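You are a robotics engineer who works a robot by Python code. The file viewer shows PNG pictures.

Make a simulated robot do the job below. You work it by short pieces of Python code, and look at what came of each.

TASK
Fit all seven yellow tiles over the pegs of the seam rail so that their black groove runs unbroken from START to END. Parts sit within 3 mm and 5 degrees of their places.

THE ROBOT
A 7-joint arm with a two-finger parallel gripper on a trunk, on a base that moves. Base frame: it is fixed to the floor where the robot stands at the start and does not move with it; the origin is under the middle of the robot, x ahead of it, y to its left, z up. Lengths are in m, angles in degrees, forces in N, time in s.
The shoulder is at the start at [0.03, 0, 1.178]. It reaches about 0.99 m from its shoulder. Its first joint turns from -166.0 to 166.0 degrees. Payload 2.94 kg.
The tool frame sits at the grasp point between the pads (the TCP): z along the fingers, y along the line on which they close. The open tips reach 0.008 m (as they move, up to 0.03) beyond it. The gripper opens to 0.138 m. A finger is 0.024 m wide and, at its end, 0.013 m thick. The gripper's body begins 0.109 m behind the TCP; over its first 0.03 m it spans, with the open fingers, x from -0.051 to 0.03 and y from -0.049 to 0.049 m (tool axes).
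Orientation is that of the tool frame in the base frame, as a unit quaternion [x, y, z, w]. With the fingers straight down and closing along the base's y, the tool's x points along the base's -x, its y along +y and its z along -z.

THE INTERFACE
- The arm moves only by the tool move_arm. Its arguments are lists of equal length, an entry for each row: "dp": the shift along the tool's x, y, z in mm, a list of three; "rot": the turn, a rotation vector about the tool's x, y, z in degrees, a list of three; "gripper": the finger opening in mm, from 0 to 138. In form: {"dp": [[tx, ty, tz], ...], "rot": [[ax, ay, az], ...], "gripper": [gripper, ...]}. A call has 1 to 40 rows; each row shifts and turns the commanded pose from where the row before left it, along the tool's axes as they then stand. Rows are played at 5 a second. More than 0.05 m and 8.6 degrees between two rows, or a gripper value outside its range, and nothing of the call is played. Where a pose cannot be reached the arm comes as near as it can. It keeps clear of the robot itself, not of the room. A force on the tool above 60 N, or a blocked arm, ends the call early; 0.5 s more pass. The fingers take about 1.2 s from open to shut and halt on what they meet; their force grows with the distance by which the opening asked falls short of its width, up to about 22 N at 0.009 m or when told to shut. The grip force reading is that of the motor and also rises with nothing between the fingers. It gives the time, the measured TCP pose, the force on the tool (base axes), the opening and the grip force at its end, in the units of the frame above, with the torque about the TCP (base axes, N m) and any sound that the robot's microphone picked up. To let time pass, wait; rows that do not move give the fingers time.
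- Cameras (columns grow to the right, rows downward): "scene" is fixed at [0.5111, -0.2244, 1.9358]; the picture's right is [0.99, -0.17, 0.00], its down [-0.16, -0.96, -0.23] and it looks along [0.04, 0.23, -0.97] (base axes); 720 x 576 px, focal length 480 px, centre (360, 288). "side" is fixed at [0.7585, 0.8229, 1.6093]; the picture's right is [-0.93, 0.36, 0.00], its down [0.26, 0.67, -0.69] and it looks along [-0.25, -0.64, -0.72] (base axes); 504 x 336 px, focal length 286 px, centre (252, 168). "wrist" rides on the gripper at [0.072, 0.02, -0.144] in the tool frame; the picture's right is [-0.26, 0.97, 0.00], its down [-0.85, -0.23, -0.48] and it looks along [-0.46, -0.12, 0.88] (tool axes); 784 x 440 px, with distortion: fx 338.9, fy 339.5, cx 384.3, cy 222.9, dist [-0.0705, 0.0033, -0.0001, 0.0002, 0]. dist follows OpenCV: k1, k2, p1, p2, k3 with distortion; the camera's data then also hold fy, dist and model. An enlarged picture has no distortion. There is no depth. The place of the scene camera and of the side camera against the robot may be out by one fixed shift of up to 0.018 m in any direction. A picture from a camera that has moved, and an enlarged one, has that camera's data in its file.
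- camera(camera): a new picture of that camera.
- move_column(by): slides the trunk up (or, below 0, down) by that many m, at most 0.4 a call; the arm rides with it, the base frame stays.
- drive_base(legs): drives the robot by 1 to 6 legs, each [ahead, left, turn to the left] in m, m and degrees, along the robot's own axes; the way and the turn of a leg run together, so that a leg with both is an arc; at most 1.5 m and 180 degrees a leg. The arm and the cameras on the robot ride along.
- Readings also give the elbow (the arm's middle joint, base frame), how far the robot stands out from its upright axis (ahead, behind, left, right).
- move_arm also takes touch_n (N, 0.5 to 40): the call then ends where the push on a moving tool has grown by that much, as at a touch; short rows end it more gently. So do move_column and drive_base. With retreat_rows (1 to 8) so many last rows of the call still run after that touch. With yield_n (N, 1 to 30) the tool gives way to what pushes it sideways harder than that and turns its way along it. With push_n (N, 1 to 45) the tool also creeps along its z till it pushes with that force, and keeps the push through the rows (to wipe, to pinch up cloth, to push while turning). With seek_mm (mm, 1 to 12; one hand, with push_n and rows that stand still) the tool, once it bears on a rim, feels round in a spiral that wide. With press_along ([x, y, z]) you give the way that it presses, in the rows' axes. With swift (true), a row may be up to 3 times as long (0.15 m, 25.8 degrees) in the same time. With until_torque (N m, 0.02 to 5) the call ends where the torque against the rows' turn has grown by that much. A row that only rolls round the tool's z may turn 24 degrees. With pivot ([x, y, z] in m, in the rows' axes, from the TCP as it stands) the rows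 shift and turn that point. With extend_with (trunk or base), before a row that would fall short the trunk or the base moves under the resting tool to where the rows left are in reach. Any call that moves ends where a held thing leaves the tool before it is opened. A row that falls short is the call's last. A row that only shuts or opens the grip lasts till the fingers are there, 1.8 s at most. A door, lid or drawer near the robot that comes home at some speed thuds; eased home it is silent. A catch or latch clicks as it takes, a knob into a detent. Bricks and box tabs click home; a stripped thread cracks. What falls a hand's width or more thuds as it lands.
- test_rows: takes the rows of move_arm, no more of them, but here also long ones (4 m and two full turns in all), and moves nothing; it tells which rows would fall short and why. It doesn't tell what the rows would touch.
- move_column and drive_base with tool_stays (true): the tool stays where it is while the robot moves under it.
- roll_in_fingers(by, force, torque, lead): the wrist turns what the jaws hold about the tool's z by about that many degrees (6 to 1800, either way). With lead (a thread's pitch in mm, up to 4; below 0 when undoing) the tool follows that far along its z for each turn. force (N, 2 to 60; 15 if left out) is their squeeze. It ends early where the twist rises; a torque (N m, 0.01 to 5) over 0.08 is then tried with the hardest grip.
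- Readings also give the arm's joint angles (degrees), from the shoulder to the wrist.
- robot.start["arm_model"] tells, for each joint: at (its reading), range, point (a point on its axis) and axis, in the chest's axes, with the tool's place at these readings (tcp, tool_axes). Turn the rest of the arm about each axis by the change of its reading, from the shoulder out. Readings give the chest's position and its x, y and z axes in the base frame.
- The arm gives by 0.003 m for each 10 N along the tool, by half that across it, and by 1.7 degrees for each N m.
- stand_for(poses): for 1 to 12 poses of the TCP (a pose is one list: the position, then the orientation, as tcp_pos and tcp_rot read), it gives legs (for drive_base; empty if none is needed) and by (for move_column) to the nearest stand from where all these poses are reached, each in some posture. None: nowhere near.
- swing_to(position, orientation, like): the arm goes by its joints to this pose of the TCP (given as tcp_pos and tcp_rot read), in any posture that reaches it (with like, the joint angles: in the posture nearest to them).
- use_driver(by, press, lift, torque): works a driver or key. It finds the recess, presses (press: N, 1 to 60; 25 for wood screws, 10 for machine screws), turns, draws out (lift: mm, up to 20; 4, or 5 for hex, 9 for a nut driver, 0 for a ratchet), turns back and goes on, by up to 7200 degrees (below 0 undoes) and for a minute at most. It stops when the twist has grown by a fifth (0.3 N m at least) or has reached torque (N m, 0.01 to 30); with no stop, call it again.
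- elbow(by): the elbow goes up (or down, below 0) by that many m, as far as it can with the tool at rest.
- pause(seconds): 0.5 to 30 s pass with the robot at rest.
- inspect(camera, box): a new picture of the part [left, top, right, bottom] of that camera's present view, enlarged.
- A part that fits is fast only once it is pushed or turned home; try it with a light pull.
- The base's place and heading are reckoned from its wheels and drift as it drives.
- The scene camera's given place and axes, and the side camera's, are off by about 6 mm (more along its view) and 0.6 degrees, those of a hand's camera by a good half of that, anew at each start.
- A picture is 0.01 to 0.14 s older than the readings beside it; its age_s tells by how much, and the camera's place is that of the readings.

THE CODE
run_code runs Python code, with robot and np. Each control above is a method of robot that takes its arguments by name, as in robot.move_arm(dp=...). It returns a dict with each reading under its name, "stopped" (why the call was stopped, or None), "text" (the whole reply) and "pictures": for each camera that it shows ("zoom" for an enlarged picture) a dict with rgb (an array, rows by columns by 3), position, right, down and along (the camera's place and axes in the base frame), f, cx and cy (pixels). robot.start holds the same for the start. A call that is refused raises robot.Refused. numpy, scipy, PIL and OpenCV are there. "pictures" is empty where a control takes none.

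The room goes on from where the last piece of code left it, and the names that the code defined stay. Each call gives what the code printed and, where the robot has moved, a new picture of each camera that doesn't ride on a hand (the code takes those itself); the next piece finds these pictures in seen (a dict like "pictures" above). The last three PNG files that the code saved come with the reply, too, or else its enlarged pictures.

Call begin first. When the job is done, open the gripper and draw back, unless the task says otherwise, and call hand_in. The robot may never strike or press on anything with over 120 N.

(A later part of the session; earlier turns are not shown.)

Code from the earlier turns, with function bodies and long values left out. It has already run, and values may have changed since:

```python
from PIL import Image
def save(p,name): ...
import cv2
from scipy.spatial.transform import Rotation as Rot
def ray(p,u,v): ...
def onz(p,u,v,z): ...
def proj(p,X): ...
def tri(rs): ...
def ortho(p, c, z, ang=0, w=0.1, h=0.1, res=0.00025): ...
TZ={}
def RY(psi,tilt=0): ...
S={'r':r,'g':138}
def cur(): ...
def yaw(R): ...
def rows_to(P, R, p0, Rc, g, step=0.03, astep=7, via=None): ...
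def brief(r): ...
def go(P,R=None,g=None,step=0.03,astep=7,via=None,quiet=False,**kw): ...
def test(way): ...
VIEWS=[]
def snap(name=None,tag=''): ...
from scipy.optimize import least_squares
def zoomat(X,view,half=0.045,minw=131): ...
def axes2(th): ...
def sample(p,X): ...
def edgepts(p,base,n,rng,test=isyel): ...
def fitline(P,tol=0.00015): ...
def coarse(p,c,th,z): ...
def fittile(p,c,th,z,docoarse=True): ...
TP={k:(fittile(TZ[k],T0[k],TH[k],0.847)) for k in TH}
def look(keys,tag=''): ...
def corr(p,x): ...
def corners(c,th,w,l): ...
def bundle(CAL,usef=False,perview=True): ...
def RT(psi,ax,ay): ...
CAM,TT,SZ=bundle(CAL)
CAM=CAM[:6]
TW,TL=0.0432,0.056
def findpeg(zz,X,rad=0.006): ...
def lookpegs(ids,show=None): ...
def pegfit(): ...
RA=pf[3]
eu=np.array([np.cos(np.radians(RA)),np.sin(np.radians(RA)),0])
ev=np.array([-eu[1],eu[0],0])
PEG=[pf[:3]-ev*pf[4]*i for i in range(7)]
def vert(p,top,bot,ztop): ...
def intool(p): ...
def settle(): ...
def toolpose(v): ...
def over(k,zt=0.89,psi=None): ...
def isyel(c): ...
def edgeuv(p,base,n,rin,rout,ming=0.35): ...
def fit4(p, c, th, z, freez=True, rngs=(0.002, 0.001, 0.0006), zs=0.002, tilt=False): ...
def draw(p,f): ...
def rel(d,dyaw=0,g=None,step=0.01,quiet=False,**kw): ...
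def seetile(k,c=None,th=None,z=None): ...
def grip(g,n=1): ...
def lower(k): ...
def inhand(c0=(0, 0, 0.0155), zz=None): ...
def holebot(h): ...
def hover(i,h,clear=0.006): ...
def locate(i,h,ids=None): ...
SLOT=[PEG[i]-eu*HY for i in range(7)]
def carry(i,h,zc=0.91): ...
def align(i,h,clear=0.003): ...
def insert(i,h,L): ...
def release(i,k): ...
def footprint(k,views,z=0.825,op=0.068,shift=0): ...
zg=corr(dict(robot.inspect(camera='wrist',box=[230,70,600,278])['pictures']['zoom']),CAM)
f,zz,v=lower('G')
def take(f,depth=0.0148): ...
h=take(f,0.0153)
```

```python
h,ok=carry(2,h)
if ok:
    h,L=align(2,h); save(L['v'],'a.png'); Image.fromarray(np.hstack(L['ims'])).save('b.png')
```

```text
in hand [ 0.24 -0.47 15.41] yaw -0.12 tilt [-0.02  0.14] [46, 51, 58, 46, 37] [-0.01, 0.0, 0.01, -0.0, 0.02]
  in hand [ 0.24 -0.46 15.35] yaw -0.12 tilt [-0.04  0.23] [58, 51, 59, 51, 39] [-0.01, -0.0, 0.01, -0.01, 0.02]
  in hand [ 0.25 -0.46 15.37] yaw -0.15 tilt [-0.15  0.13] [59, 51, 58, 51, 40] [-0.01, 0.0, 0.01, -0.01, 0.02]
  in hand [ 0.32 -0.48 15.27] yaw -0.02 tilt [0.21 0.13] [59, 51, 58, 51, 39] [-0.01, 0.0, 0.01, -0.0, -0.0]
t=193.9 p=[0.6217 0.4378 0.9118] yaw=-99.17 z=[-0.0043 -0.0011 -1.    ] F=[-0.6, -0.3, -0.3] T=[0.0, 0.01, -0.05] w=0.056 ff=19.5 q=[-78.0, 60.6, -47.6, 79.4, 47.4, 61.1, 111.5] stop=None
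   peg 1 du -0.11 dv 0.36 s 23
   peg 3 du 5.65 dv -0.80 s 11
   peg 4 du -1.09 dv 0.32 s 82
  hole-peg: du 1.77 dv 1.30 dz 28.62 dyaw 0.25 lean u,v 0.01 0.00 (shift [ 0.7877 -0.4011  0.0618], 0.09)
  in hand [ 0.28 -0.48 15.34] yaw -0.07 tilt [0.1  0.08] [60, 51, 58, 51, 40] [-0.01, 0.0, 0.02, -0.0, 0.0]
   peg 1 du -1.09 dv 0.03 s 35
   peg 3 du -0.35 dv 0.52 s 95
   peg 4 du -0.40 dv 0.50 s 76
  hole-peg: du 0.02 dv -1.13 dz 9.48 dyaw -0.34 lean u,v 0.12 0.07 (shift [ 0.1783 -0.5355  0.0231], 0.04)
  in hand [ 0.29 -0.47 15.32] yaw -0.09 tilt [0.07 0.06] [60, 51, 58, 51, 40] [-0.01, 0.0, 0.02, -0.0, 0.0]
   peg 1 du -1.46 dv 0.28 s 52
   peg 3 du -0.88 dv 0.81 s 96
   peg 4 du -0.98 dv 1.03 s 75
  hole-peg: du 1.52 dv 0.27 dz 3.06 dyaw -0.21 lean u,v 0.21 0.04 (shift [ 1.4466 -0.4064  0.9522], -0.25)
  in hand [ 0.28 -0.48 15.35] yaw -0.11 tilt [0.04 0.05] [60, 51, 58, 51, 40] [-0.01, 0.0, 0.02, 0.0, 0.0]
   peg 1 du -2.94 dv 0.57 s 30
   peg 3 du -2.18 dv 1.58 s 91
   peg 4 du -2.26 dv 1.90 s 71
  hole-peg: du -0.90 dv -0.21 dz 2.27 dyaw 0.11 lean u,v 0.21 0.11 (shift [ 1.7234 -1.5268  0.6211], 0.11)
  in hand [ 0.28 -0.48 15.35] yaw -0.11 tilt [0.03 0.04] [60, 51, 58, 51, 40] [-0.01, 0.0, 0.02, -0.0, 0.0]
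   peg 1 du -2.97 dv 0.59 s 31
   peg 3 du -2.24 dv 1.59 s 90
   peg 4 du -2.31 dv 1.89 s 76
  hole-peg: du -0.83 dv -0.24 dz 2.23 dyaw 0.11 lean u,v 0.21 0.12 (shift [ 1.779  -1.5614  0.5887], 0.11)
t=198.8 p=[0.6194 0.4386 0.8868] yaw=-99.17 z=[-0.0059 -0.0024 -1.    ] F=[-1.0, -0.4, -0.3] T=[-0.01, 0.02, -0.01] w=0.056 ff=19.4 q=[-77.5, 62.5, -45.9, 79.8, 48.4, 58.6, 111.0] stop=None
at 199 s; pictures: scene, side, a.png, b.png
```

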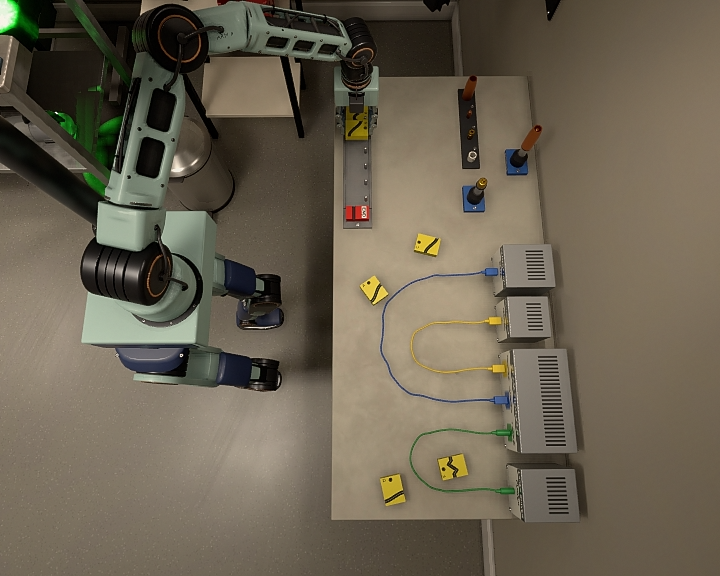

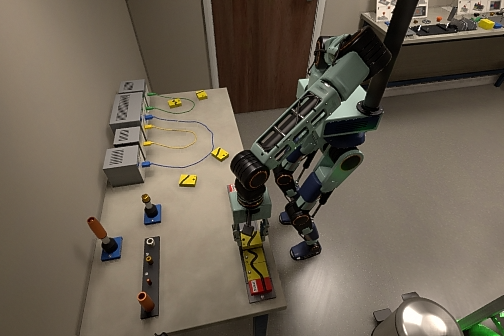

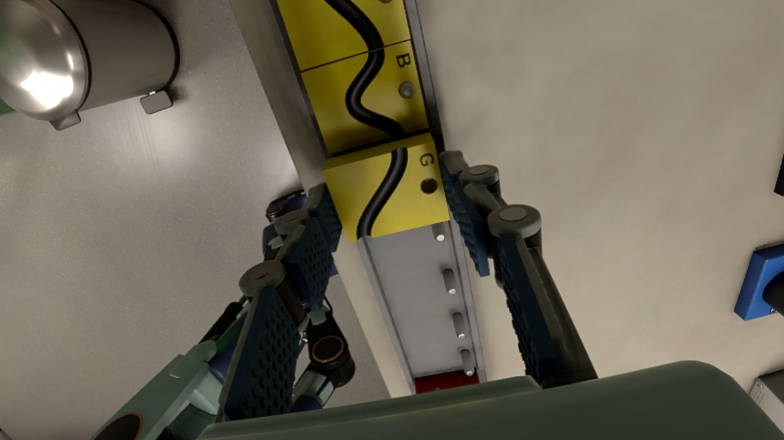

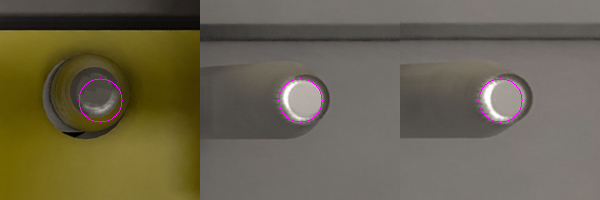

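```python
L['e'][:2]*=0.5
h,L=insert(2,h,L)
```

```text
t=200.7 p=[0.6202 0.4364 0.8773] yaw=-99.17 z=[-0.0059 -0.0024 -1.    ] F=[-0.1, 0.1, -0.4] T=[0.0, 0.01, 0.0] w=0.056 ff=19.4 q=[-77.1, 63.4, -45.3, 79.7, 48.8, 57.7, 110.8] stop=None
t=201.2 p=[0.6201 0.4363 0.8773] yaw=-99.17 z=[-0.0059 -0.0024 -1.    ] F=[-0.2, -1.3, -0.6] T=[0.01, 0.02, -0.03] w=0.056 ff=19.7 q=[-77.1, 63.4, -45.3, 79.7, 48.8, 57.7, 110.8] stop=None
  in hand [ 0.29 -0.47 15.35] yaw -0.1 tilt [0.01 0.02] [60, 51, 58, 51, 40] [-0.01, 0.0, 0.01, -0.0, 0.0]
   peg 1 du -0.98 dv 0.55 s 37
   peg 3 du -0.20 dv 1.35 s 84
   peg 4 du -0.34 dv 1.68 s 70
  hole-peg: du -0.36 dv -0.63 dz -7.71 dyaw 0.11 lean u,v 0.29 0.10 (shift [-0.149  -0.9754  0.6009], 0.10)
t=204.1 p=[0.6201 0.4361 0.8634] yaw=-99.24 z=[ 0.  0. -1.] F=[1.2, -0.4, -0.6] T=[0.0, -0.03, -0.03] w=0.056 ff=20.0 q=[-76.8, 64.4, -44.4, 79.9, 49.5, 56.1, 110.5] stop=stopped in row 11: the force on the tool changed by as much as was asked; the commanded pose now lies on the row's line, as far along as the tool got
t=204.6 p=[0.6201 0.4361 0.8634] yaw=-99.24 z=[ 0.  0. -1.] F=[-0.6, 0.0, -0.5] T=[0.03, 0.0, -0.03] w=0.056 ff=19.4 q=[-76.8, 64.4, -44.4, 79.8, 49.4, 56.2, 110.5] stop=None
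  in hand [ 0.33 -0.47 15.27] yaw -0.1 tilt [0.02 0.02] [58, 51, 60, 51, 36] [-0.01, -0.0, 0.0, -0.0, 0.05]
   peg 1 du -1.12 dv -0.64 s 30
   peg 3 du -0.37 dv 0.32 s 78
   peg 4 du -0.44 dv 0.68 s 61
  hole-peg: du -0.38 dv -0.70 dz -21.23 dyaw 0.08 lean u,v -0.02 0.12 (shift [ 0.2562 -0.0806  0.4652], 0.05)
at 205 s; pictures: scene, side, a.png
```

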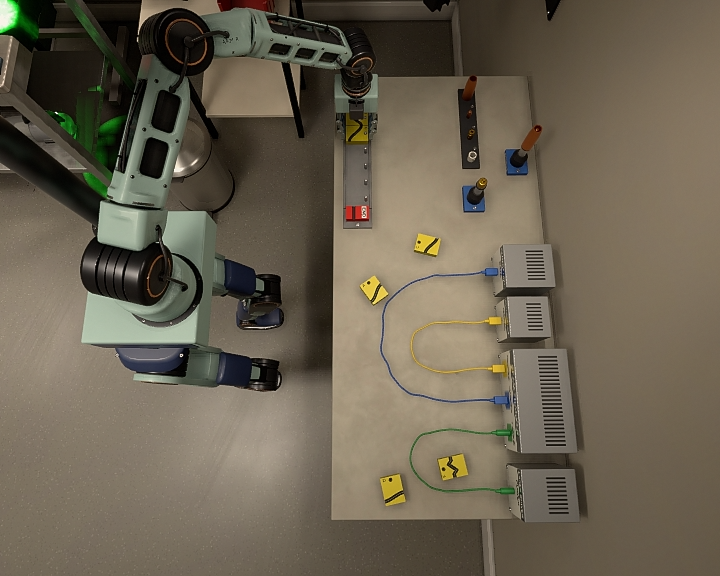

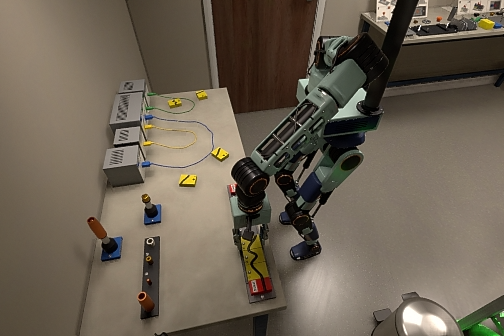

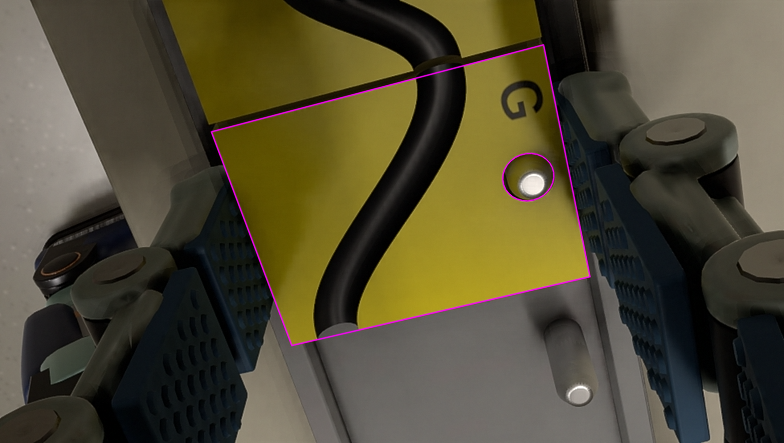

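```python
rel(ev*0.001+eu*0.0003); settle(); L=locate(2,h,[3,4])
release(2,'G')
f,zz,v=over('A'); f,zz,v=lower('A'); save(v,'b.png')
```

```text
t=205.0 p=[0.6203 0.4372 0.8636] yaw=-99.24 z=[ 0.  0. -1.] F=[0.2, -0.5, 1.9] T=[0.03, -0.02, -0.03] w=0.056 ff=18.7 q=[-76.7, 64.5, -44.4, 79.6, 49.4, 56.2, 110.6] stop=None
   peg 3 du -0.47 dv 0.40 s 83
   peg 4 du -0.51 dv 0.76 s 68
  hole-peg: du -0.24 dv -0.12 dz -21.26 dyaw 0.03 lean u,v -0.04 0.08 (shift [ 0.3569 -0.1553  0.4858], 0.04)
t=206.0 p=[0.6201 0.4381 0.8614] yaw=-99.33 z=[ 0.  0. -1.] F=[-0.1, 0.5, 0.5] T=[0.0, -0.02, 0.04] w=0.0666 ff=0.0 q=[-76.8, 64.5, -44.3, 79.8, 49.5, 56.0, 110.5] stop=None
t=206.3 p=[0.6202 0.438  0.8615] yaw=-99.33 z=[ 0.  0. -1.] F=[0.1, 0.2, 0.0] T=[-0.01, -0.01, -0.01] w=0.0666 ff=0.1 q=[-76.7, 64.5, -44.3, 79.7, 49.5, 56.1, 110.5] stop=None
  tile G [0.6197 0.4375 0.8481] -9.34 [60, 51, 60, 51, 30] [-0.0, -0.02, 0.01, -0.01, 0.01] | in tool [-0.57  0.57 57.17] dyaw -0.1
  tile B [0.6267 0.4809 0.8484] -9.33 [60, 51, 60, 45, 33] [-0.03, 0.03, -0.03, 0.09, 0.03] | in tool [43.46  0.48 56.93] dyaw -0.1
t=215.9 p=[0.5919 0.0296 0.8894] yaw=26.24 z=[-0.0015 -0.0024 -1.    ] F=[-0.8, -0.1, -0.2] T=[0.02, -0.01, -0.02] w=0.068 ff=0.1 q=[-22.4, 35.3, -19.0, 119.4, 22.8, 28.8, -49.3] stop=None
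  tile A [0.5912 0.0271 0.8395] 116.28 [60, 51, 60, 51, 40] [-0.0, -0.0, -0.0, -0.0, 0.01] | in tool [-0.39 -1.08 50.15] dyaw -0.08
  tile A [0.5912 0.0271 0.8395] 116.28 [60, 51, 60, 51, 40] [-0.0, -0.0, -0.0, -0.0, 0.01] | in tool [-0.39 -1.08 50.15] dyaw -0.08
  tile A [0.5916 0.0279 0.8386] 116.22 [60, 52, 60, 51, 40] [-0.0, -0.01, 0.01, -0.02, 0.01] | in tool [ 0.17 -0.34 25.64] dyaw -0.06
t=218.9 p=[0.593  0.0291 0.8552] yaw=26.13 z=[-0.0019 -0.0005 -1.    ] F=[-0.2, -0.6, -0.2] T=[0.03, -0.02, 0.01] w=0.068 ff=0.0 q=[-19.6, 39.9, -15.7, 118.9, 24.8, 24.4, -51.1] stop=None
  tile A [0.5917 0.0271 0.8401] 116.24 [60, 51, 60, 51, 40] [0.0, -0.02, 0.02, -0.02, 0.01] | in tool [-0.86 -0.58 15.69] dyaw -0.07
at 219 s; pictures: scene, side, a.png, b.png
```

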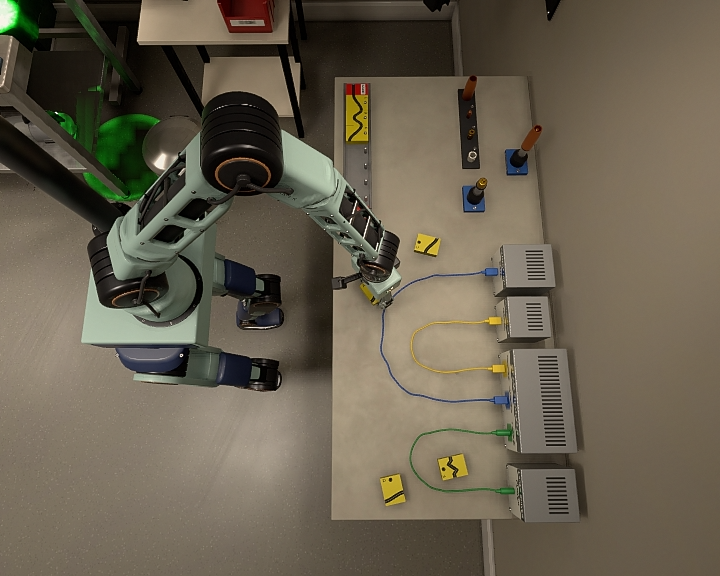

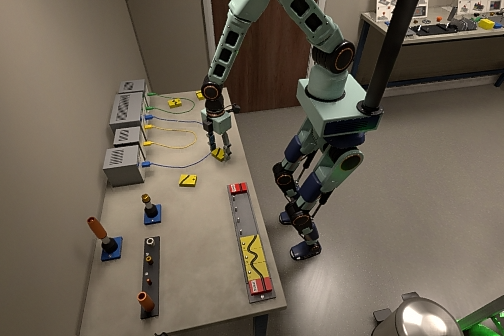

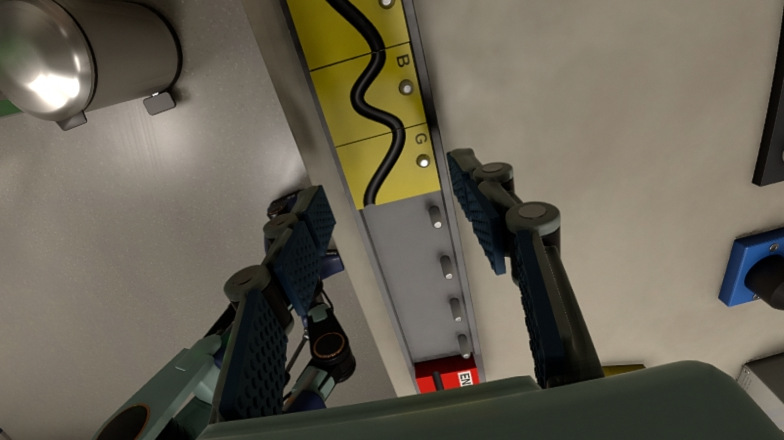

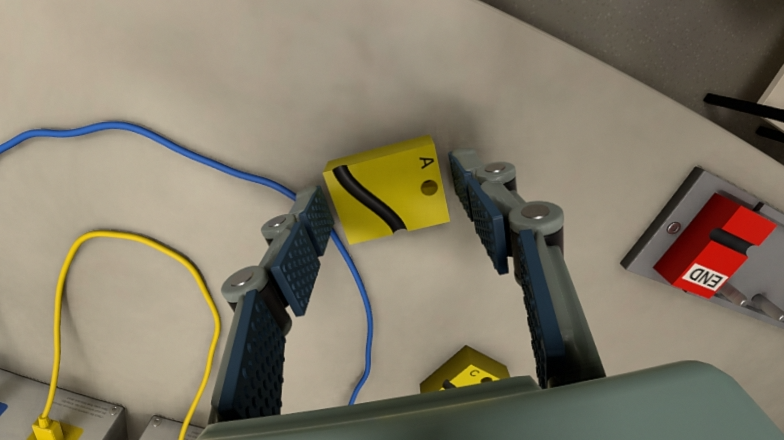

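```python
def locate(i,h,ids=None):
    v=snap(); vc=corr(v,CAM); p,R=toolpose(v); obs=[]; ims=[]
    for j in [j for j in ids if j>i]:
        uv=proj(vc,PEG[j])[0]
        if not(20<uv[1]<330) : continue
        zz=corr(zoomat(PEG[j],v,half=0.015),CAM); P,s,_=findpeg(zz,PEG[j],0.007)
        im=ortho(zz,P,P[2],RA-90,0.02,0.02,0.0001).copy(); cv2.circle(im,(100,100),22,(255,0,255),1); ims.append(im)
        d=P-PEG[j]
        if s>45: obs.append((j,(P-zz['position'])/np.linalg.norm(P-zz['position'])))
    o=vc['position']; out=None
    def res(x):
        Rz=Rot.from_euler('z',x[3],degrees=True).as_matrix(); out=[x[:3]/[0.0015,0.0015,0.0008],[x[3]/0.3]]
        for j,d in obs: out.append(np.cross(PEG[j]-o-x[:3],Rz@d)/(0.00012*(1+0.5*max(0,j-i-1))))
        return np.concatenate(out)
    x=least_squares(res,np.zeros(4),x_scale=[1e-3]*3+[1],loss='soft_l1').x; Rz=Rot.from_euler('z',x[3],degrees=True).as_matrix()
    W=lambda t:o+x[:3]+Rz@(p+R@t-o)
    hb=W(holebot(h)); e=hb-PEG[i]; dy=yaw(R)+x[3]+h['th']-RA; up=R@h['Mt'][:,2]
    txt=f'  by {len(obs)} pegs: du {e@eu*1000:.2f} dv {e@ev*1000:.2f} dz {e[2]*1000:.2f} dyaw {dy:.2f} lean {np.degrees(up@eu):.2f} {np.degrees(up@ev):.2f}'
    # the placed neighbour
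    zz=corr(zoomat(SLOT[i-1]*[1,1,0]+[0,0,0.848],v,half=0.035),CAM); f=fit4(zz,SLOT[i-1]-x[:3],RA,0.848,rngs=(0.002,0.0012,0.0008,0.0005),zs=0.0008)
    e2=p+R@holebot(h)-(f['hole']-ev*0.044+[0,0,0.0037]); dy2=yaw(R)+h['th']-f['th']
    txt+=f" | by tile: du {e2@eu*1000:.2f} dv {e2@ev*1000:.2f} dz {e2[2]*1000:.2f} dyaw {dy2:.2f} n {f['n']}"; print(txt)
    ims.append(cv2.resize(draw(zz,f),(356,200)))
    good=sum(f['n'][:2])+f['n'][3]>70 and np.linalg.norm(e2-e)<0.004
    if good:
        w=0.5 if obs else 1.0; e=e*(1-w)+e2*w; dy=dy*0.5+dy2*0.5
    return dict(e=e,dyaw=dy,v=v,ims=ims,hb=hb,p=p,R=R,f=f,zz=zz)
def align(i,h,clear=0.003):
    ids=[j for j in(i+1,i+2) if j<7]
    for it,cl in enumerate((0.010,clear,clear,clear)):
        L=locate(i,h,ids); e=L['e']
        if it>=2 and np.hypot(*e[:2])<0.0007 and abs(L['dyaw'])<0.35: break
        k=1 if it==0 else 0.7
        rel([-e[0]*k,-e[1]*k,cl-e[2]],-L['dyaw']*k,step=0.004,quiet=True); settle(); h,q,v=inhand(h['tool'])
    else: L=locate(i,h,ids)
    print(brief(S['r'])); save(L['v'],'b.png'); Image.fromarray(np.hstack(L['ims'])).save('c.png'); return h,L
h=take(f,0.0155)
h,ok=carry(3,h)
if ok: h,L=align(3,h)
```

```text
t=219.5 p=[0.593  0.0291 0.8553] yaw=26.35 z=[-0.0015 -0.0024 -1.    ] F=[-0.2, 1.3, 0.2] T=[0.0, 0.01, 0.02] w=0.0581 ff=0.0 q=[-19.6, 39.9, -15.7, 118.9, 24.8, 24.4, -51.1] stop=None
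t=220.1 p=[0.593  0.0291 0.8552] yaw=26.24 z=[-0.0019 -0.0005 -1.    ] F=[-0.4, -0.5, 0.1] T=[0.04, 0.0, 0.01] w=0.056 ff=20.1 q=[-19.6, 39.9, -15.7, 118.9, 24.8, 24.4, -51.1] stop=None
t=220.6 p=[0.593  0.0291 0.8552] yaw=26.35 z=[ 0.  0. -1.] F=[0.0, -0.2, 0.7] T=[0.0, -0.03, -0.01] w=0.056 ff=19.9 q=[-19.6, 39.9, -15.7, 118.9, 24.8, 24.4, -51.1] stop=None
  in hand [-0.74 -0.47 15.53] yaw -0.05 tilt [0.13 0.18] [59, 51, 59, 51, 40] [-0.01, 0.01, 0.0, -0.01, 0.01]
t=224.2 p=[0.5923 0.0279 0.91  ] yaw=26.35 z=[ 0.  0. -1.] F=[0.2, 0.7, 0.2] T=[0.02, 0.01, 0.0] w=0.056 ff=20.0 q=[-23.0, 32.5, -19.9, 119.5, 20.5, 31.4, -47.4] stop=None
  in hand [-0.75 -0.47 15.57] yaw -0.07 tilt [-0.03  0.19] [58, 51, 59, 51, 39] [-0.01, 0.0, 0.01, -0.0, 0.03]
  in hand [-0.76 -0.47 15.64] yaw -0.08 tilt [-0.02  0.14] [58, 51, 34, 51, 39] [-0.02, 0.0, -0.01, -0.0, 0.02]
  in hand [-0.72 -0.48 15.56] yaw -0.03 tilt [0.1  0.08] [60, 51, 59, 51, 39] [-0.01, 0.0, 0.01, -0.0, 0.01]
t=233.4 p=[0.6134 0.3956 0.9103] yaw=-99.65 z=[-0.0011  0.0043 -1.    ] F=[-0.2, 0.0, 0.1] T=[-0.02, -0.01, 0.02] w=0.056 ff=19.4 q=[-78.7, 57.0, -48.5, 89.1, 48.9, 56.9, 105.3] stop=None
  by 1 pegs: du -0.22 dv -1.78 dz 25.52 dyaw -0.38 lean -0.04 -0.27 | by tile: du 0.03 dv -0.97 dz 26.95 dyaw -0.31 n [57, 51, 60, 51, 29]
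  in hand [-0.72 -0.49 15.53] yaw -0.03 tilt [0.12 0.06] [60, 51, 59, 51, 38] [-0.01, 0.0, 0.01, 0.0, 0.0]
  by 2 pegs: du -0.09 dv 0.65 dz 10.83 dyaw 0.20 lean -0.00 -0.11 | by tile: du 0.18 dv 0.13 dz 10.56 dyaw 0.25 n [60, 51, 60, 51, 27]
  in hand [-0.72 -0.49 15.53] yaw -0.05 tilt [0.06 0.04] [60, 51, 59, 51, 40] [-0.01, -0.0, 0.01, 0.0, 0.0]
  by 2 pegs: du -0.15 dv 0.07 dz 3.26 dyaw 0.19 lean 0.15 -0.15 | by tile: du 0.14 dv -0.64 dz 3.65 dyaw 0.15 n [60, 0, 60, 23, 9]
t=236.4 p=[0.6141 0.3942 0.8888] yaw=-99.17 z=[-0.0015 -0.0013 -1.    ] F=[0.6, 0.2, -0.1] T=[0.02, -0.01, 0.01] w=0.056 ff=20.1 q=[-77.7, 59.1, -46.7, 88.8, 50.1, 54.8, 104.2] stop=None
at 236 s; pictures: scene, side, a.png, b.png, c.png
```

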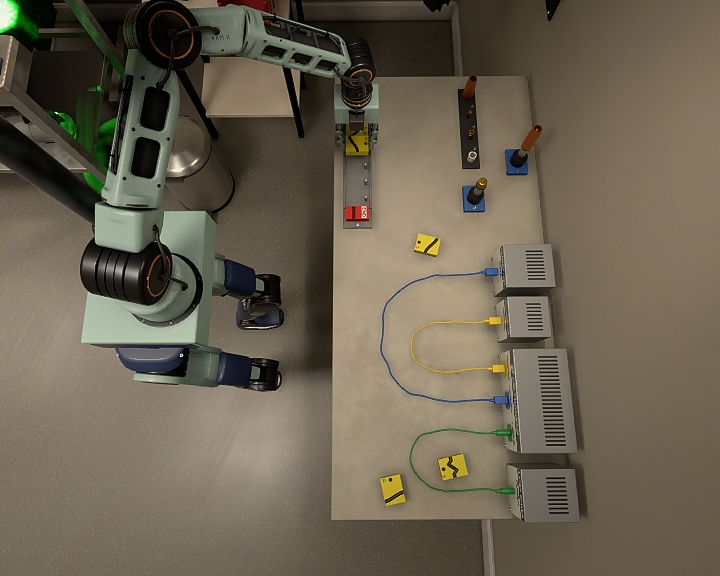

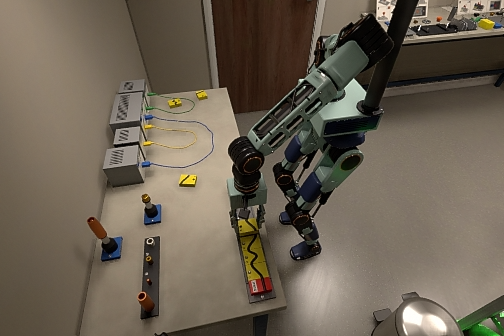

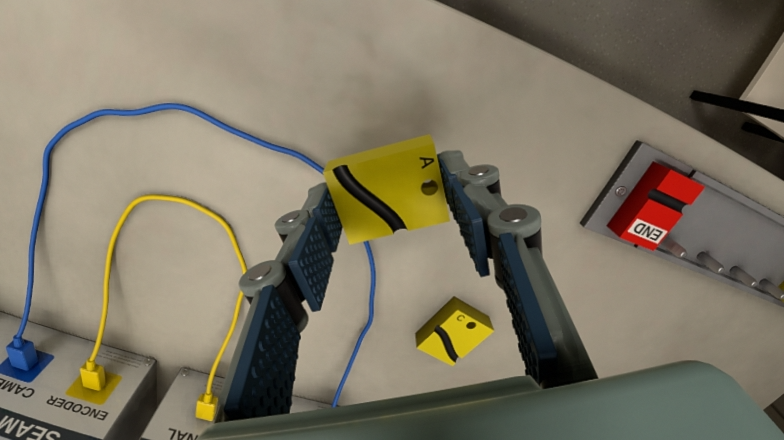

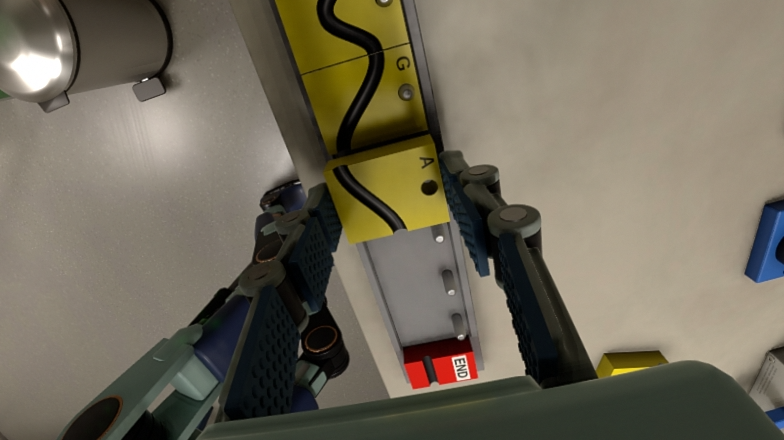

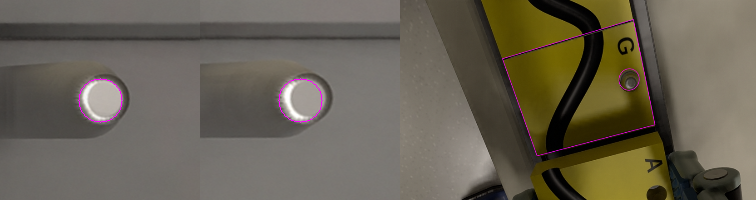

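```python
def isyel(c): return (c[...,0]>25)&(c[...,2]<0.5*c[...,0])&(c[...,1]>0.65*c[...,0])
h,L=insert(3,h,L)
```

```text
t=238.5 p=[0.6134 0.393  0.8739] yaw=-99.17 z=[-0.0013  0.0015 -1.    ] F=[0.0, -0.4, 0.6] T=[-0.01, 0.01, 0.02] w=0.056 ff=20.6 q=[-77.0, 60.2, -45.7, 88.6, 50.8, 53.7, 103.8] stop=None
t=239.0 p=[0.6134 0.393  0.8739] yaw=-99.17 z=[-0.0015 -0.0013 -1.    ] F=[-0.7, -1.1, 0.1] T=[-0.01, 0.0, 0.0] w=0.056 ff=20.0 q=[-77.0, 60.3, -45.7, 88.6, 50.8, 53.7, 103.8] stop=None
  in hand [-0.71 -0.48 15.53] yaw -0.09 tilt [-0.03 -0.01] [60, 51, 59, 51, 38] [-0.0, -0.0, 0.0, -0.0, 0.0]
  by 2 pegs: du 0.37 dv 0.01 dz -9.90 dyaw 0.12 lean 0.20 -0.17 | by tile: du 0.61 dv -0.53 dz -9.53 dyaw 0.12 n [60, 1, 60, 6, 10]
t=242.0 p=[0.6138 0.3948 0.8638] yaw=-99.17 z=[-0.0015 -0.0013 -1.    ] F=[-0.7, -0.1, 1.1] T=[-0.02, -0.01, 0.02] w=0.056 ff=20.2 q=[-76.6, 61.2, -44.8, 88.4, 51.3, 52.6, 103.6] stop=stopped in row 10: the force on the tool changed by as much as was asked; the commanded pose now lies on the row's line, as far along as the tool got
t=242.5 p=[0.6138 0.3948 0.8638] yaw=-99.17 z=[-0.0015 -0.0013 -1.    ] F=[-0.1, -0.2, 0.2] T=[-0.02, -0.01, 0.0] w=0.056 ff=19.6 q=[-76.6, 61.2, -44.8, 88.4, 51.3, 52.6, 103.6] stop=None
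  in hand [-0.69 -0.49 15.51] yaw -0.05 tilt [ 0.05 -0.04] [60, 51, 59, 51, 31] [0.0, -0.0, -0.0, 0.0, 0.01]
  by 2 pegs: du 0.39 dv 0.12 dz -20.81 dyaw 0.13 lean -0.05 -0.09 | by tile: du 0.52 dv -0.08 dz -20.77 dyaw 0.23 n [60, 51, 60, 45, 31]
at 242 s; pictures: scene, side, a.png
```

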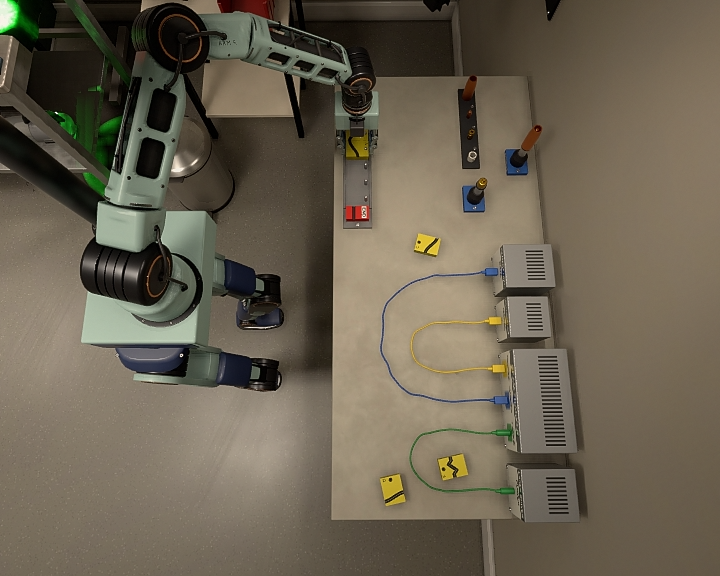

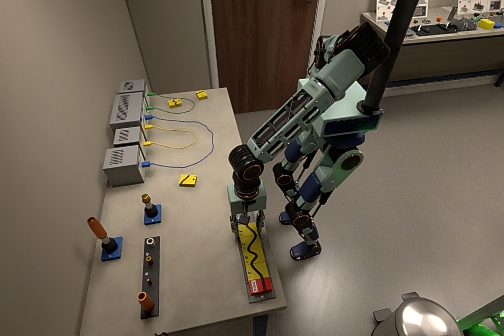

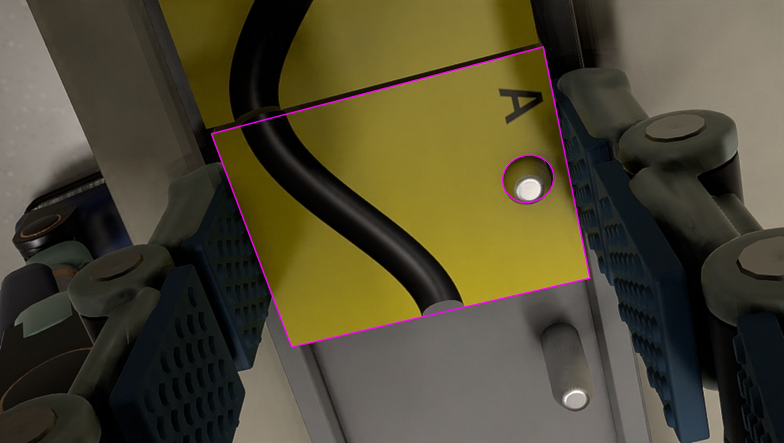

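```python
release(3,'A')
TT['F'][3]=182.53
p,R=cur(); c=TT['F'][:3]
print(test([([p[0],p[1],0.93],R,0),([c[0],c[1],0.93],RY(92.5),92.5-yaw(R)),([c[0],c[1],0.853],RY(92.5),0)]))
f,zz,v=over('F'); save(v,'b.png')
Image.fromarray(footprint('F',[(corr(v,CAM),np.zeros(3)),(TZ['F'],TP['F']['c']-TT['F'][:3])])).save('c.png')
```

```text
t=243.0 p=[0.6137 0.3949 0.8638] yaw=-99.66 z=[-0.0013  0.0015 -1.    ] F=[0.0, 0.1, 1.1] T=[0.02, 0.01, 0.01] w=0.0666 ff=0.0 q=[-76.6, 61.3, -44.9, 88.4, 51.4, 52.7, 104.1] stop=None
t=243.3 p=[0.6137 0.3948 0.8638] yaw=-99.66 z=[-0.0013  0.0015 -1.    ] F=[0.7, 0.0, 0.3] T=[-0.02, 0.01, -0.02] w=0.0666 ff=0.1 q=[-76.6, 61.3, -44.9, 88.4, 51.4, 52.7, 104.0] stop=None
  tile A [0.6126 0.3937 0.8472] -9.49 [60, 51, 60, 51, 31] [0.0, -0.01, 0.0, 0.0, 0.02] | in tool [-0.7  -0.52 57.29] dyaw 0.2
  tile G [0.6191 0.4373 0.8474] -9.47 [60, 55, 60, 11, 35] [-0.02, 0.01, -0.02, 0.58, 0.04] | in tool [43.4  -1.45 57.23] dyaw 0.23
every row is in reach
t=254.9 p=[ 0.6913 -0.3897  0.8891] yaw=92.27 z=[ 0.0014 -0.0014 -1.    ] F=[0.1, -0.4, -0.4] T=[0.03, 0.03, 0.02] w=0.0676 ff=0.1 q=[28.8, 68.4, -6.0, 47.0, 6.1, 64.7, -135.4] stop=None
  tile F [ 0.6927 -0.3902  0.8388] 182.52 [60, 51, 60, 51, 40] [-0.0, -0.02, 0.01, -0.01, -0.0] | in tool [-0.8  -2.52 50.08] dyaw 0.2
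at 255 s; pictures: scene, side, a.png, b.png, c.png
```

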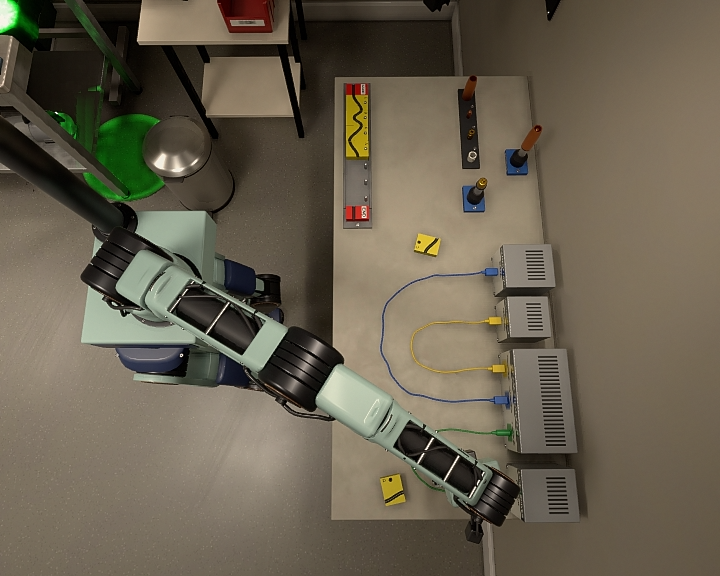

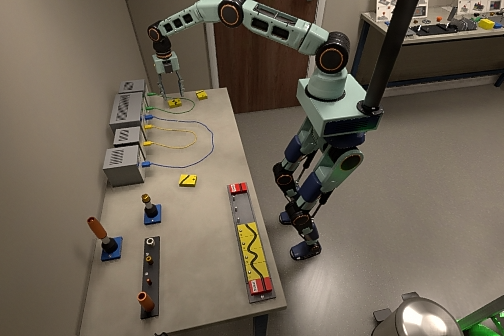

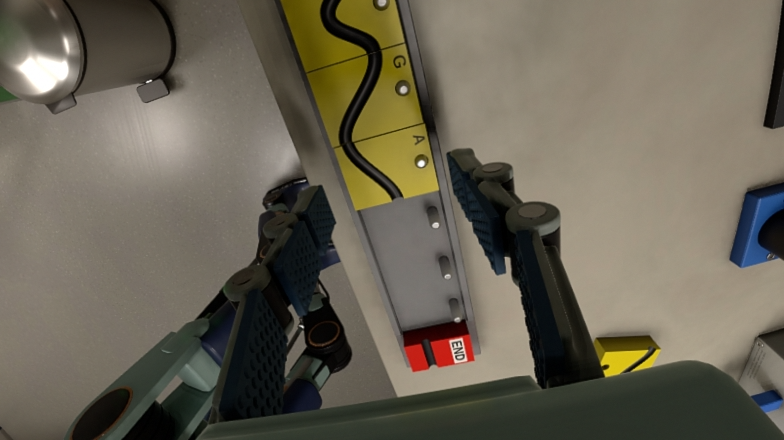

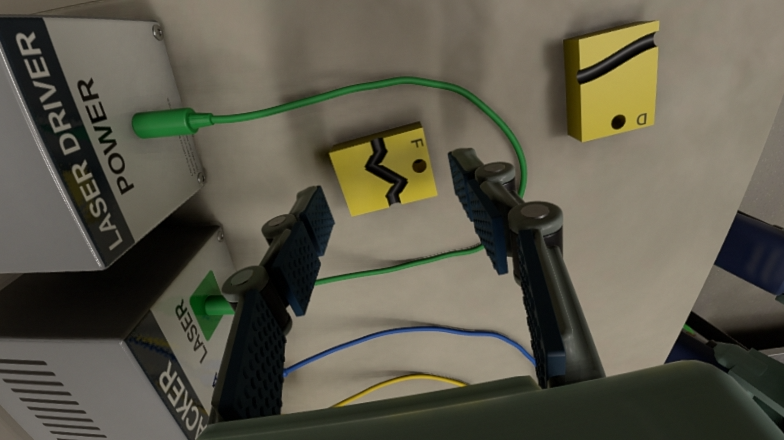

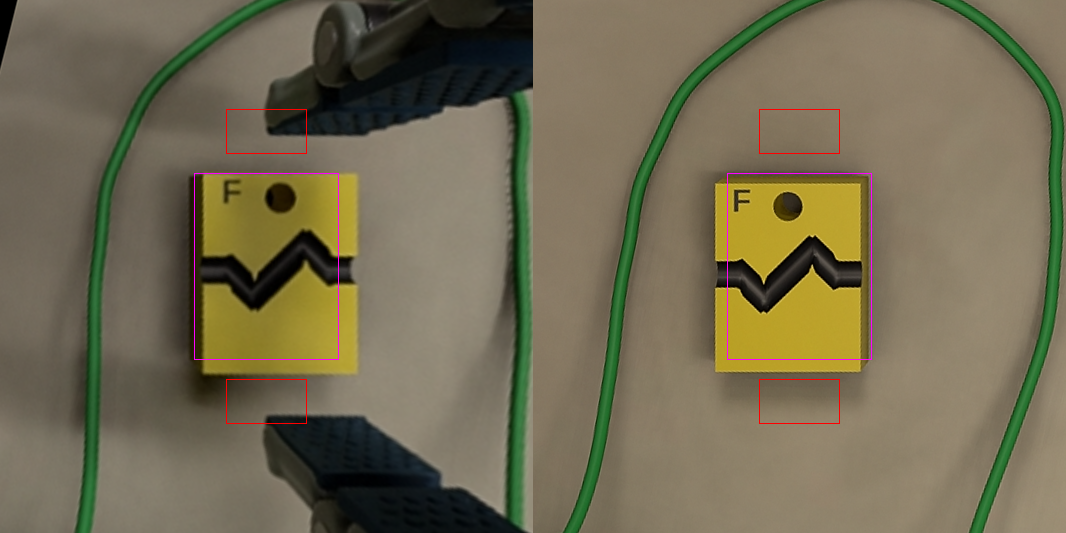

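```python
f,zz,v=lower('F')
assert abs(f['tool'][0])<0.002 and abs(f['tool'][1])<0.002 and f['tool'][2]<0.018
h=take(f,0.0148)
h,ok=carry(4,h)
if ok: h,L=align(4,h)
```

```text
tile F [ 0.6927 -0.3902  0.8388] 182.52 [60, 51, 60, 51, 40] [-0.0, -0.02, 0.01, -0.01, -0.0] | in tool [-0.8  -2.52 50.08] dyaw 0.2
  tile F [ 0.6921 -0.3902  0.8403] 182.43 [60, 51, 60, 51, 40] [-0.01, -0.01, 0.0, -0.0, 0.01] | in tool [ 0.16  0.65 29.  ] dyaw -0.33
t=258.0 p=[ 0.6929 -0.3887  0.8537] yaw=92.27 z=[ 0. -0. -1.] F=[0.0, -0.2, 0.9] T=[0.0, 0.0, -0.02] w=0.0676 ff=0.1 q=[28.8, 72.2, -5.6, 45.4, 5.9, 62.6, -135.1] stop=None
  tile F [ 0.6932 -0.3901  0.8395] 182.49 [60, 51, 60, 51, 40] [-0.01, -0.01, 0.02, -0.01, 0.01] | in tool [ 0.42 -0.44 14.61] dyaw 0.19
t=258.6 p=[ 0.693  -0.3887  0.8538] yaw=92.27 z=[ 0. -0. -1.] F=[0.8, 0.2, 0.1] T=[-0.03, 0.03, 0.01] w=0.0574 ff=0.1 q=[28.8, 72.2, -5.6, 45.4, 5.9, 62.6, -135.1] stop=None
t=259.2 p=[ 0.693  -0.3887  0.8538] yaw=92.27 z=[ 0. -0. -1.] F=[0.2, 0.7, -0.2] T=[-0.03, -0.02, 0.01] w=0.0561 ff=21.1 q=[28.8, 72.2, -5.6, 45.4, 5.9, 62.6, -135.0] stop=None
t=259.7 p=[ 0.693  -0.3887  0.8538] yaw=92.27 z=[ 0. -0. -1.] F=[0.4, 0.6, 0.4] T=[-0.01, 0.02, -0.05] w=0.0561 ff=21.1 q=[28.8, 72.2, -5.6, 45.4, 5.9, 62.6, -135.0] stop=None
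  in hand [ 0.46 -0.46 14.57] yaw 0.16 tilt [-0.02  0.09] [59, 51, 58, 51, 40] [-0.01, -0.0, 0.0, 0.0, 0.01]
t=263.4 p=[ 0.6939 -0.3895  0.9077] yaw=92.27 z=[ 0. -0. -1.] F=[-0.2, 0.3, -1.0] T=[0.01, 0.03, 0.01] w=0.0561 ff=21.2 q=[28.0, 67.1, -7.5, 46.1, 7.4, 67.1, -135.6] stop=None
  in hand [ 0.47 -0.47 14.63] yaw 0.13 tilt [-0.13  0.11] [59, 51, 58, 51, 39] [-0.0, -0.0, 0.01, -0.0, 0.02]
  in hand [ 0.43 -0.48 14.71] yaw 0.16 tilt [-0.1   0.22] [34, 49, 59, 51, 34] [-0.02, -0.0, 0.02, -0.01, 0.01]
  in hand [ 0.4  -0.47 14.79] yaw 0.13 tilt [-0.12  0.17] [59, 50, 48, 51, 40] [-0.01, -0.0, 0.01, -0.0, 0.04]
  in hand [ 0.44 -0.48 14.7 ] yaw 0.15 tilt [-0.1   0.18] [59, 51, 43, 51, 39] [-0.01, -0.0, -0.0, -0.01, 0.01]
  in hand [ 0.47 -0.48 14.65] yaw 0.17 tilt [-0.03  0.1 ] [60, 51, 58, 50, 39] [-0.01, 0.0, 0.01, -0.0, 0.0]
t=279.8 p=[0.6058 0.3491 0.9092] yaw=-99.08 z=[-0.0028  0.0002 -1.    ] F=[-0.5, 0.1, -1.4] T=[-0.02, 0.05, 0.0] w=0.0561 ff=20.9 q=[-77.7, 53.9, -48.8, 96.9, 49.5, 53.4, 98.4] stop=None
  by 1 pegs: du 0.78 dv -2.59 dz 24.57 dyaw 0.39 lean 0.24 -0.17 | by tile: du 0.25 dv -1.70 dz 26.18 dyaw 0.52 n [60, 51, 60, 51, 35]
  in hand [ 0.47 -0.47 14.63] yaw 0.15 tilt [-0.06  0.06] [60, 51, 58, 49, 40] [-0.0, 0.0, 0.02, -0.0, 0.0]
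  by 2 pegs: du 0.76 dv 1.66 dz 10.68 dyaw 0.00 lean 0.25 -0.02 | by tile: du 0.43 dv 1.29 dz 10.62 dyaw 0.02 n [60, 51, 60, 51, 30]
  in hand [ 0.47 -0.47 14.62] yaw 0.15 tilt [-0.06  0.07] [60, 51, 58, 51, 40] [-0.0, 0.0, 0.02, 0.0, 0.0]
  by 2 pegs: du 0.20 dv 0.16 dz 2.30 dyaw -0.07 lean 0.19 -0.10 | by tile: du -0.26 dv 0.51 dz 3.24 dyaw 0.03 n [60, 51, 60, 51, 33]
t=282.9 p=[0.606  0.3506 0.8872] yaw=-99.57 z=[-0.0028  0.0002 -1.    ] F=[0.0, -0.6, -0.5] T=[0.01, 0.02, 0.0] w=0.0561 ff=20.8 q=[-76.7, 56.1, -46.9, 96.4, 51.1, 51.5, 98.3] stop=None
at 283 s; pictures: scene, side, a.png, b.png, c.png
```

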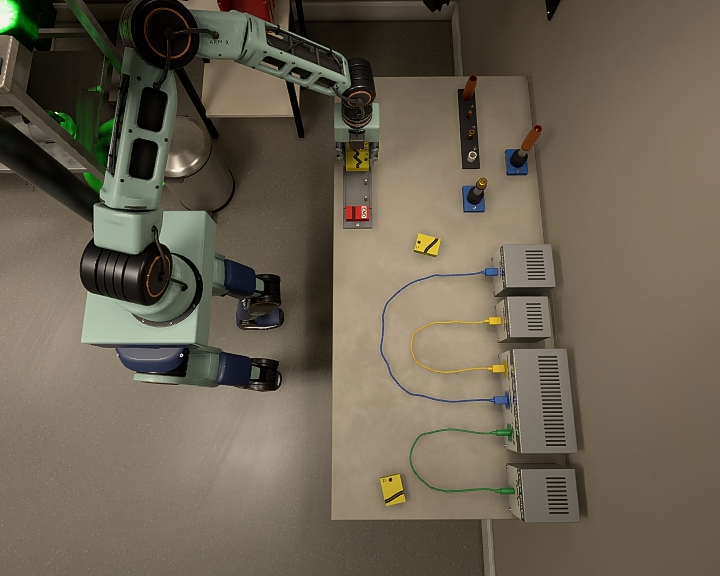

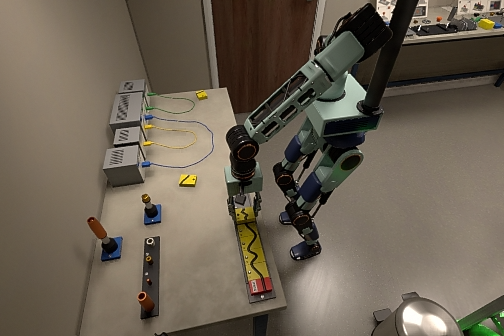

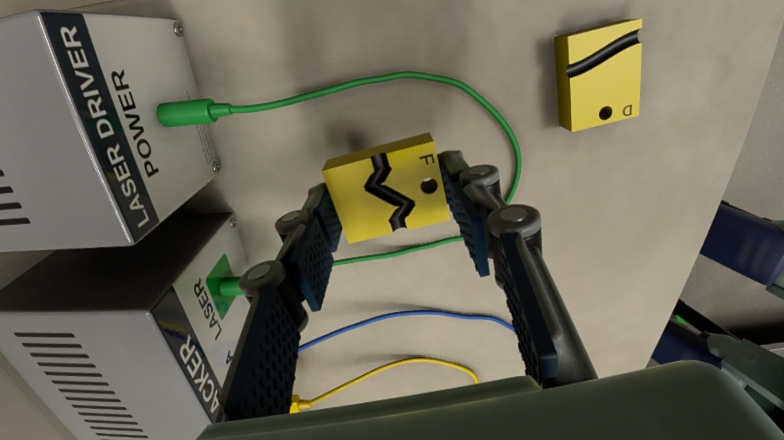

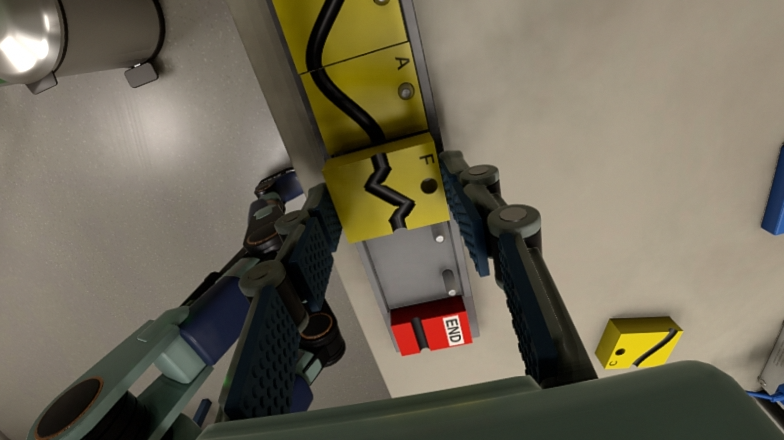

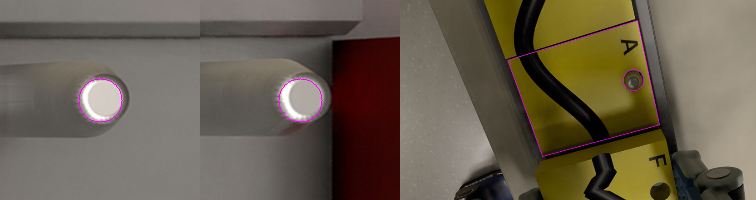

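```python
h,L=insert(4,h,L)
```

```text
t=284.8 p=[0.6056 0.3513 0.8749] yaw=-99.73 z=[-0.0028  0.0002 -1.    ] F=[0.4, -1.7, 0.0] T=[-0.05, -0.01, -0.01] w=0.0561 ff=20.7 q=[-76.1, 57.2, -45.9, 96.3, 51.8, 50.4, 97.9] stop=None
t=285.3 p=[0.6056 0.3514 0.8749] yaw=-99.73 z=[-0.0031 -0.0026 -1.    ] F=[-0.2, -2.0, -0.9] T=[-0.06, -0.02, -0.05] w=0.0561 ff=20.7 q=[-76.2, 57.2, -46.0, 96.3, 51.8, 50.4, 98.0] stop=None
  in hand [ 0.47 -0.46 14.63] yaw 0.14 tilt [-0.07  0.02] [60, 51, 58, 49, 38] [-0.0, 0.0, 0.02, -0.0, -0.0]
  by 2 pegs: du -0.31 dv 0.28 dz -8.68 dyaw -0.06 lean 0.27 0.09 | by tile: du -0.55 dv -0.65 dz -8.49 dyaw -0.20 n [60, 3, 60, 15, 11]
t=288.4 p=[0.6059 0.3506 0.863 ] yaw=-99.66 z=[-0.0013  0.0015 -1.    ] F=[0.6, -0.4, 1.0] T=[-0.04, -0.06, -0.01] w=0.0561 ff=20.7 q=[-76.2, 58.8, -45.9, 96.3, 53.9, 49.7, 96.6] stop=stopped in row 11: the force on the tool changed by as much as was asked; the commanded pose now lies on the row's line, as far along as the tool got
t=288.9 p=[0.6059 0.3506 0.863 ] yaw=-99.66 z=[-0.0013  0.0015 -1.    ] F=[1.2, -0.6, 0.0] T=[0.0, -0.02, 0.01] w=0.0561 ff=20.8 q=[-76.2, 58.8, -45.9, 96.3, 53.9, 49.7, 96.6] stop=None
  in hand [ 0.49 -0.46 14.6 ] yaw 0.14 tilt [-0.11 -0.  ] [60, 51, 60, 52, 26] [0.0, -0.0, 0.0, -0.0, -0.01]
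  by 2 pegs: du -0.41 dv -0.02 dz -21.15 dyaw 0.05 lean 0.18 -0.06 | by tile: du -0.81 dv 0.06 dz -20.79 dyaw -0.05 n [60, 33, 60, 48, 32]
at 289 s; pictures: scene, side, a.png
```

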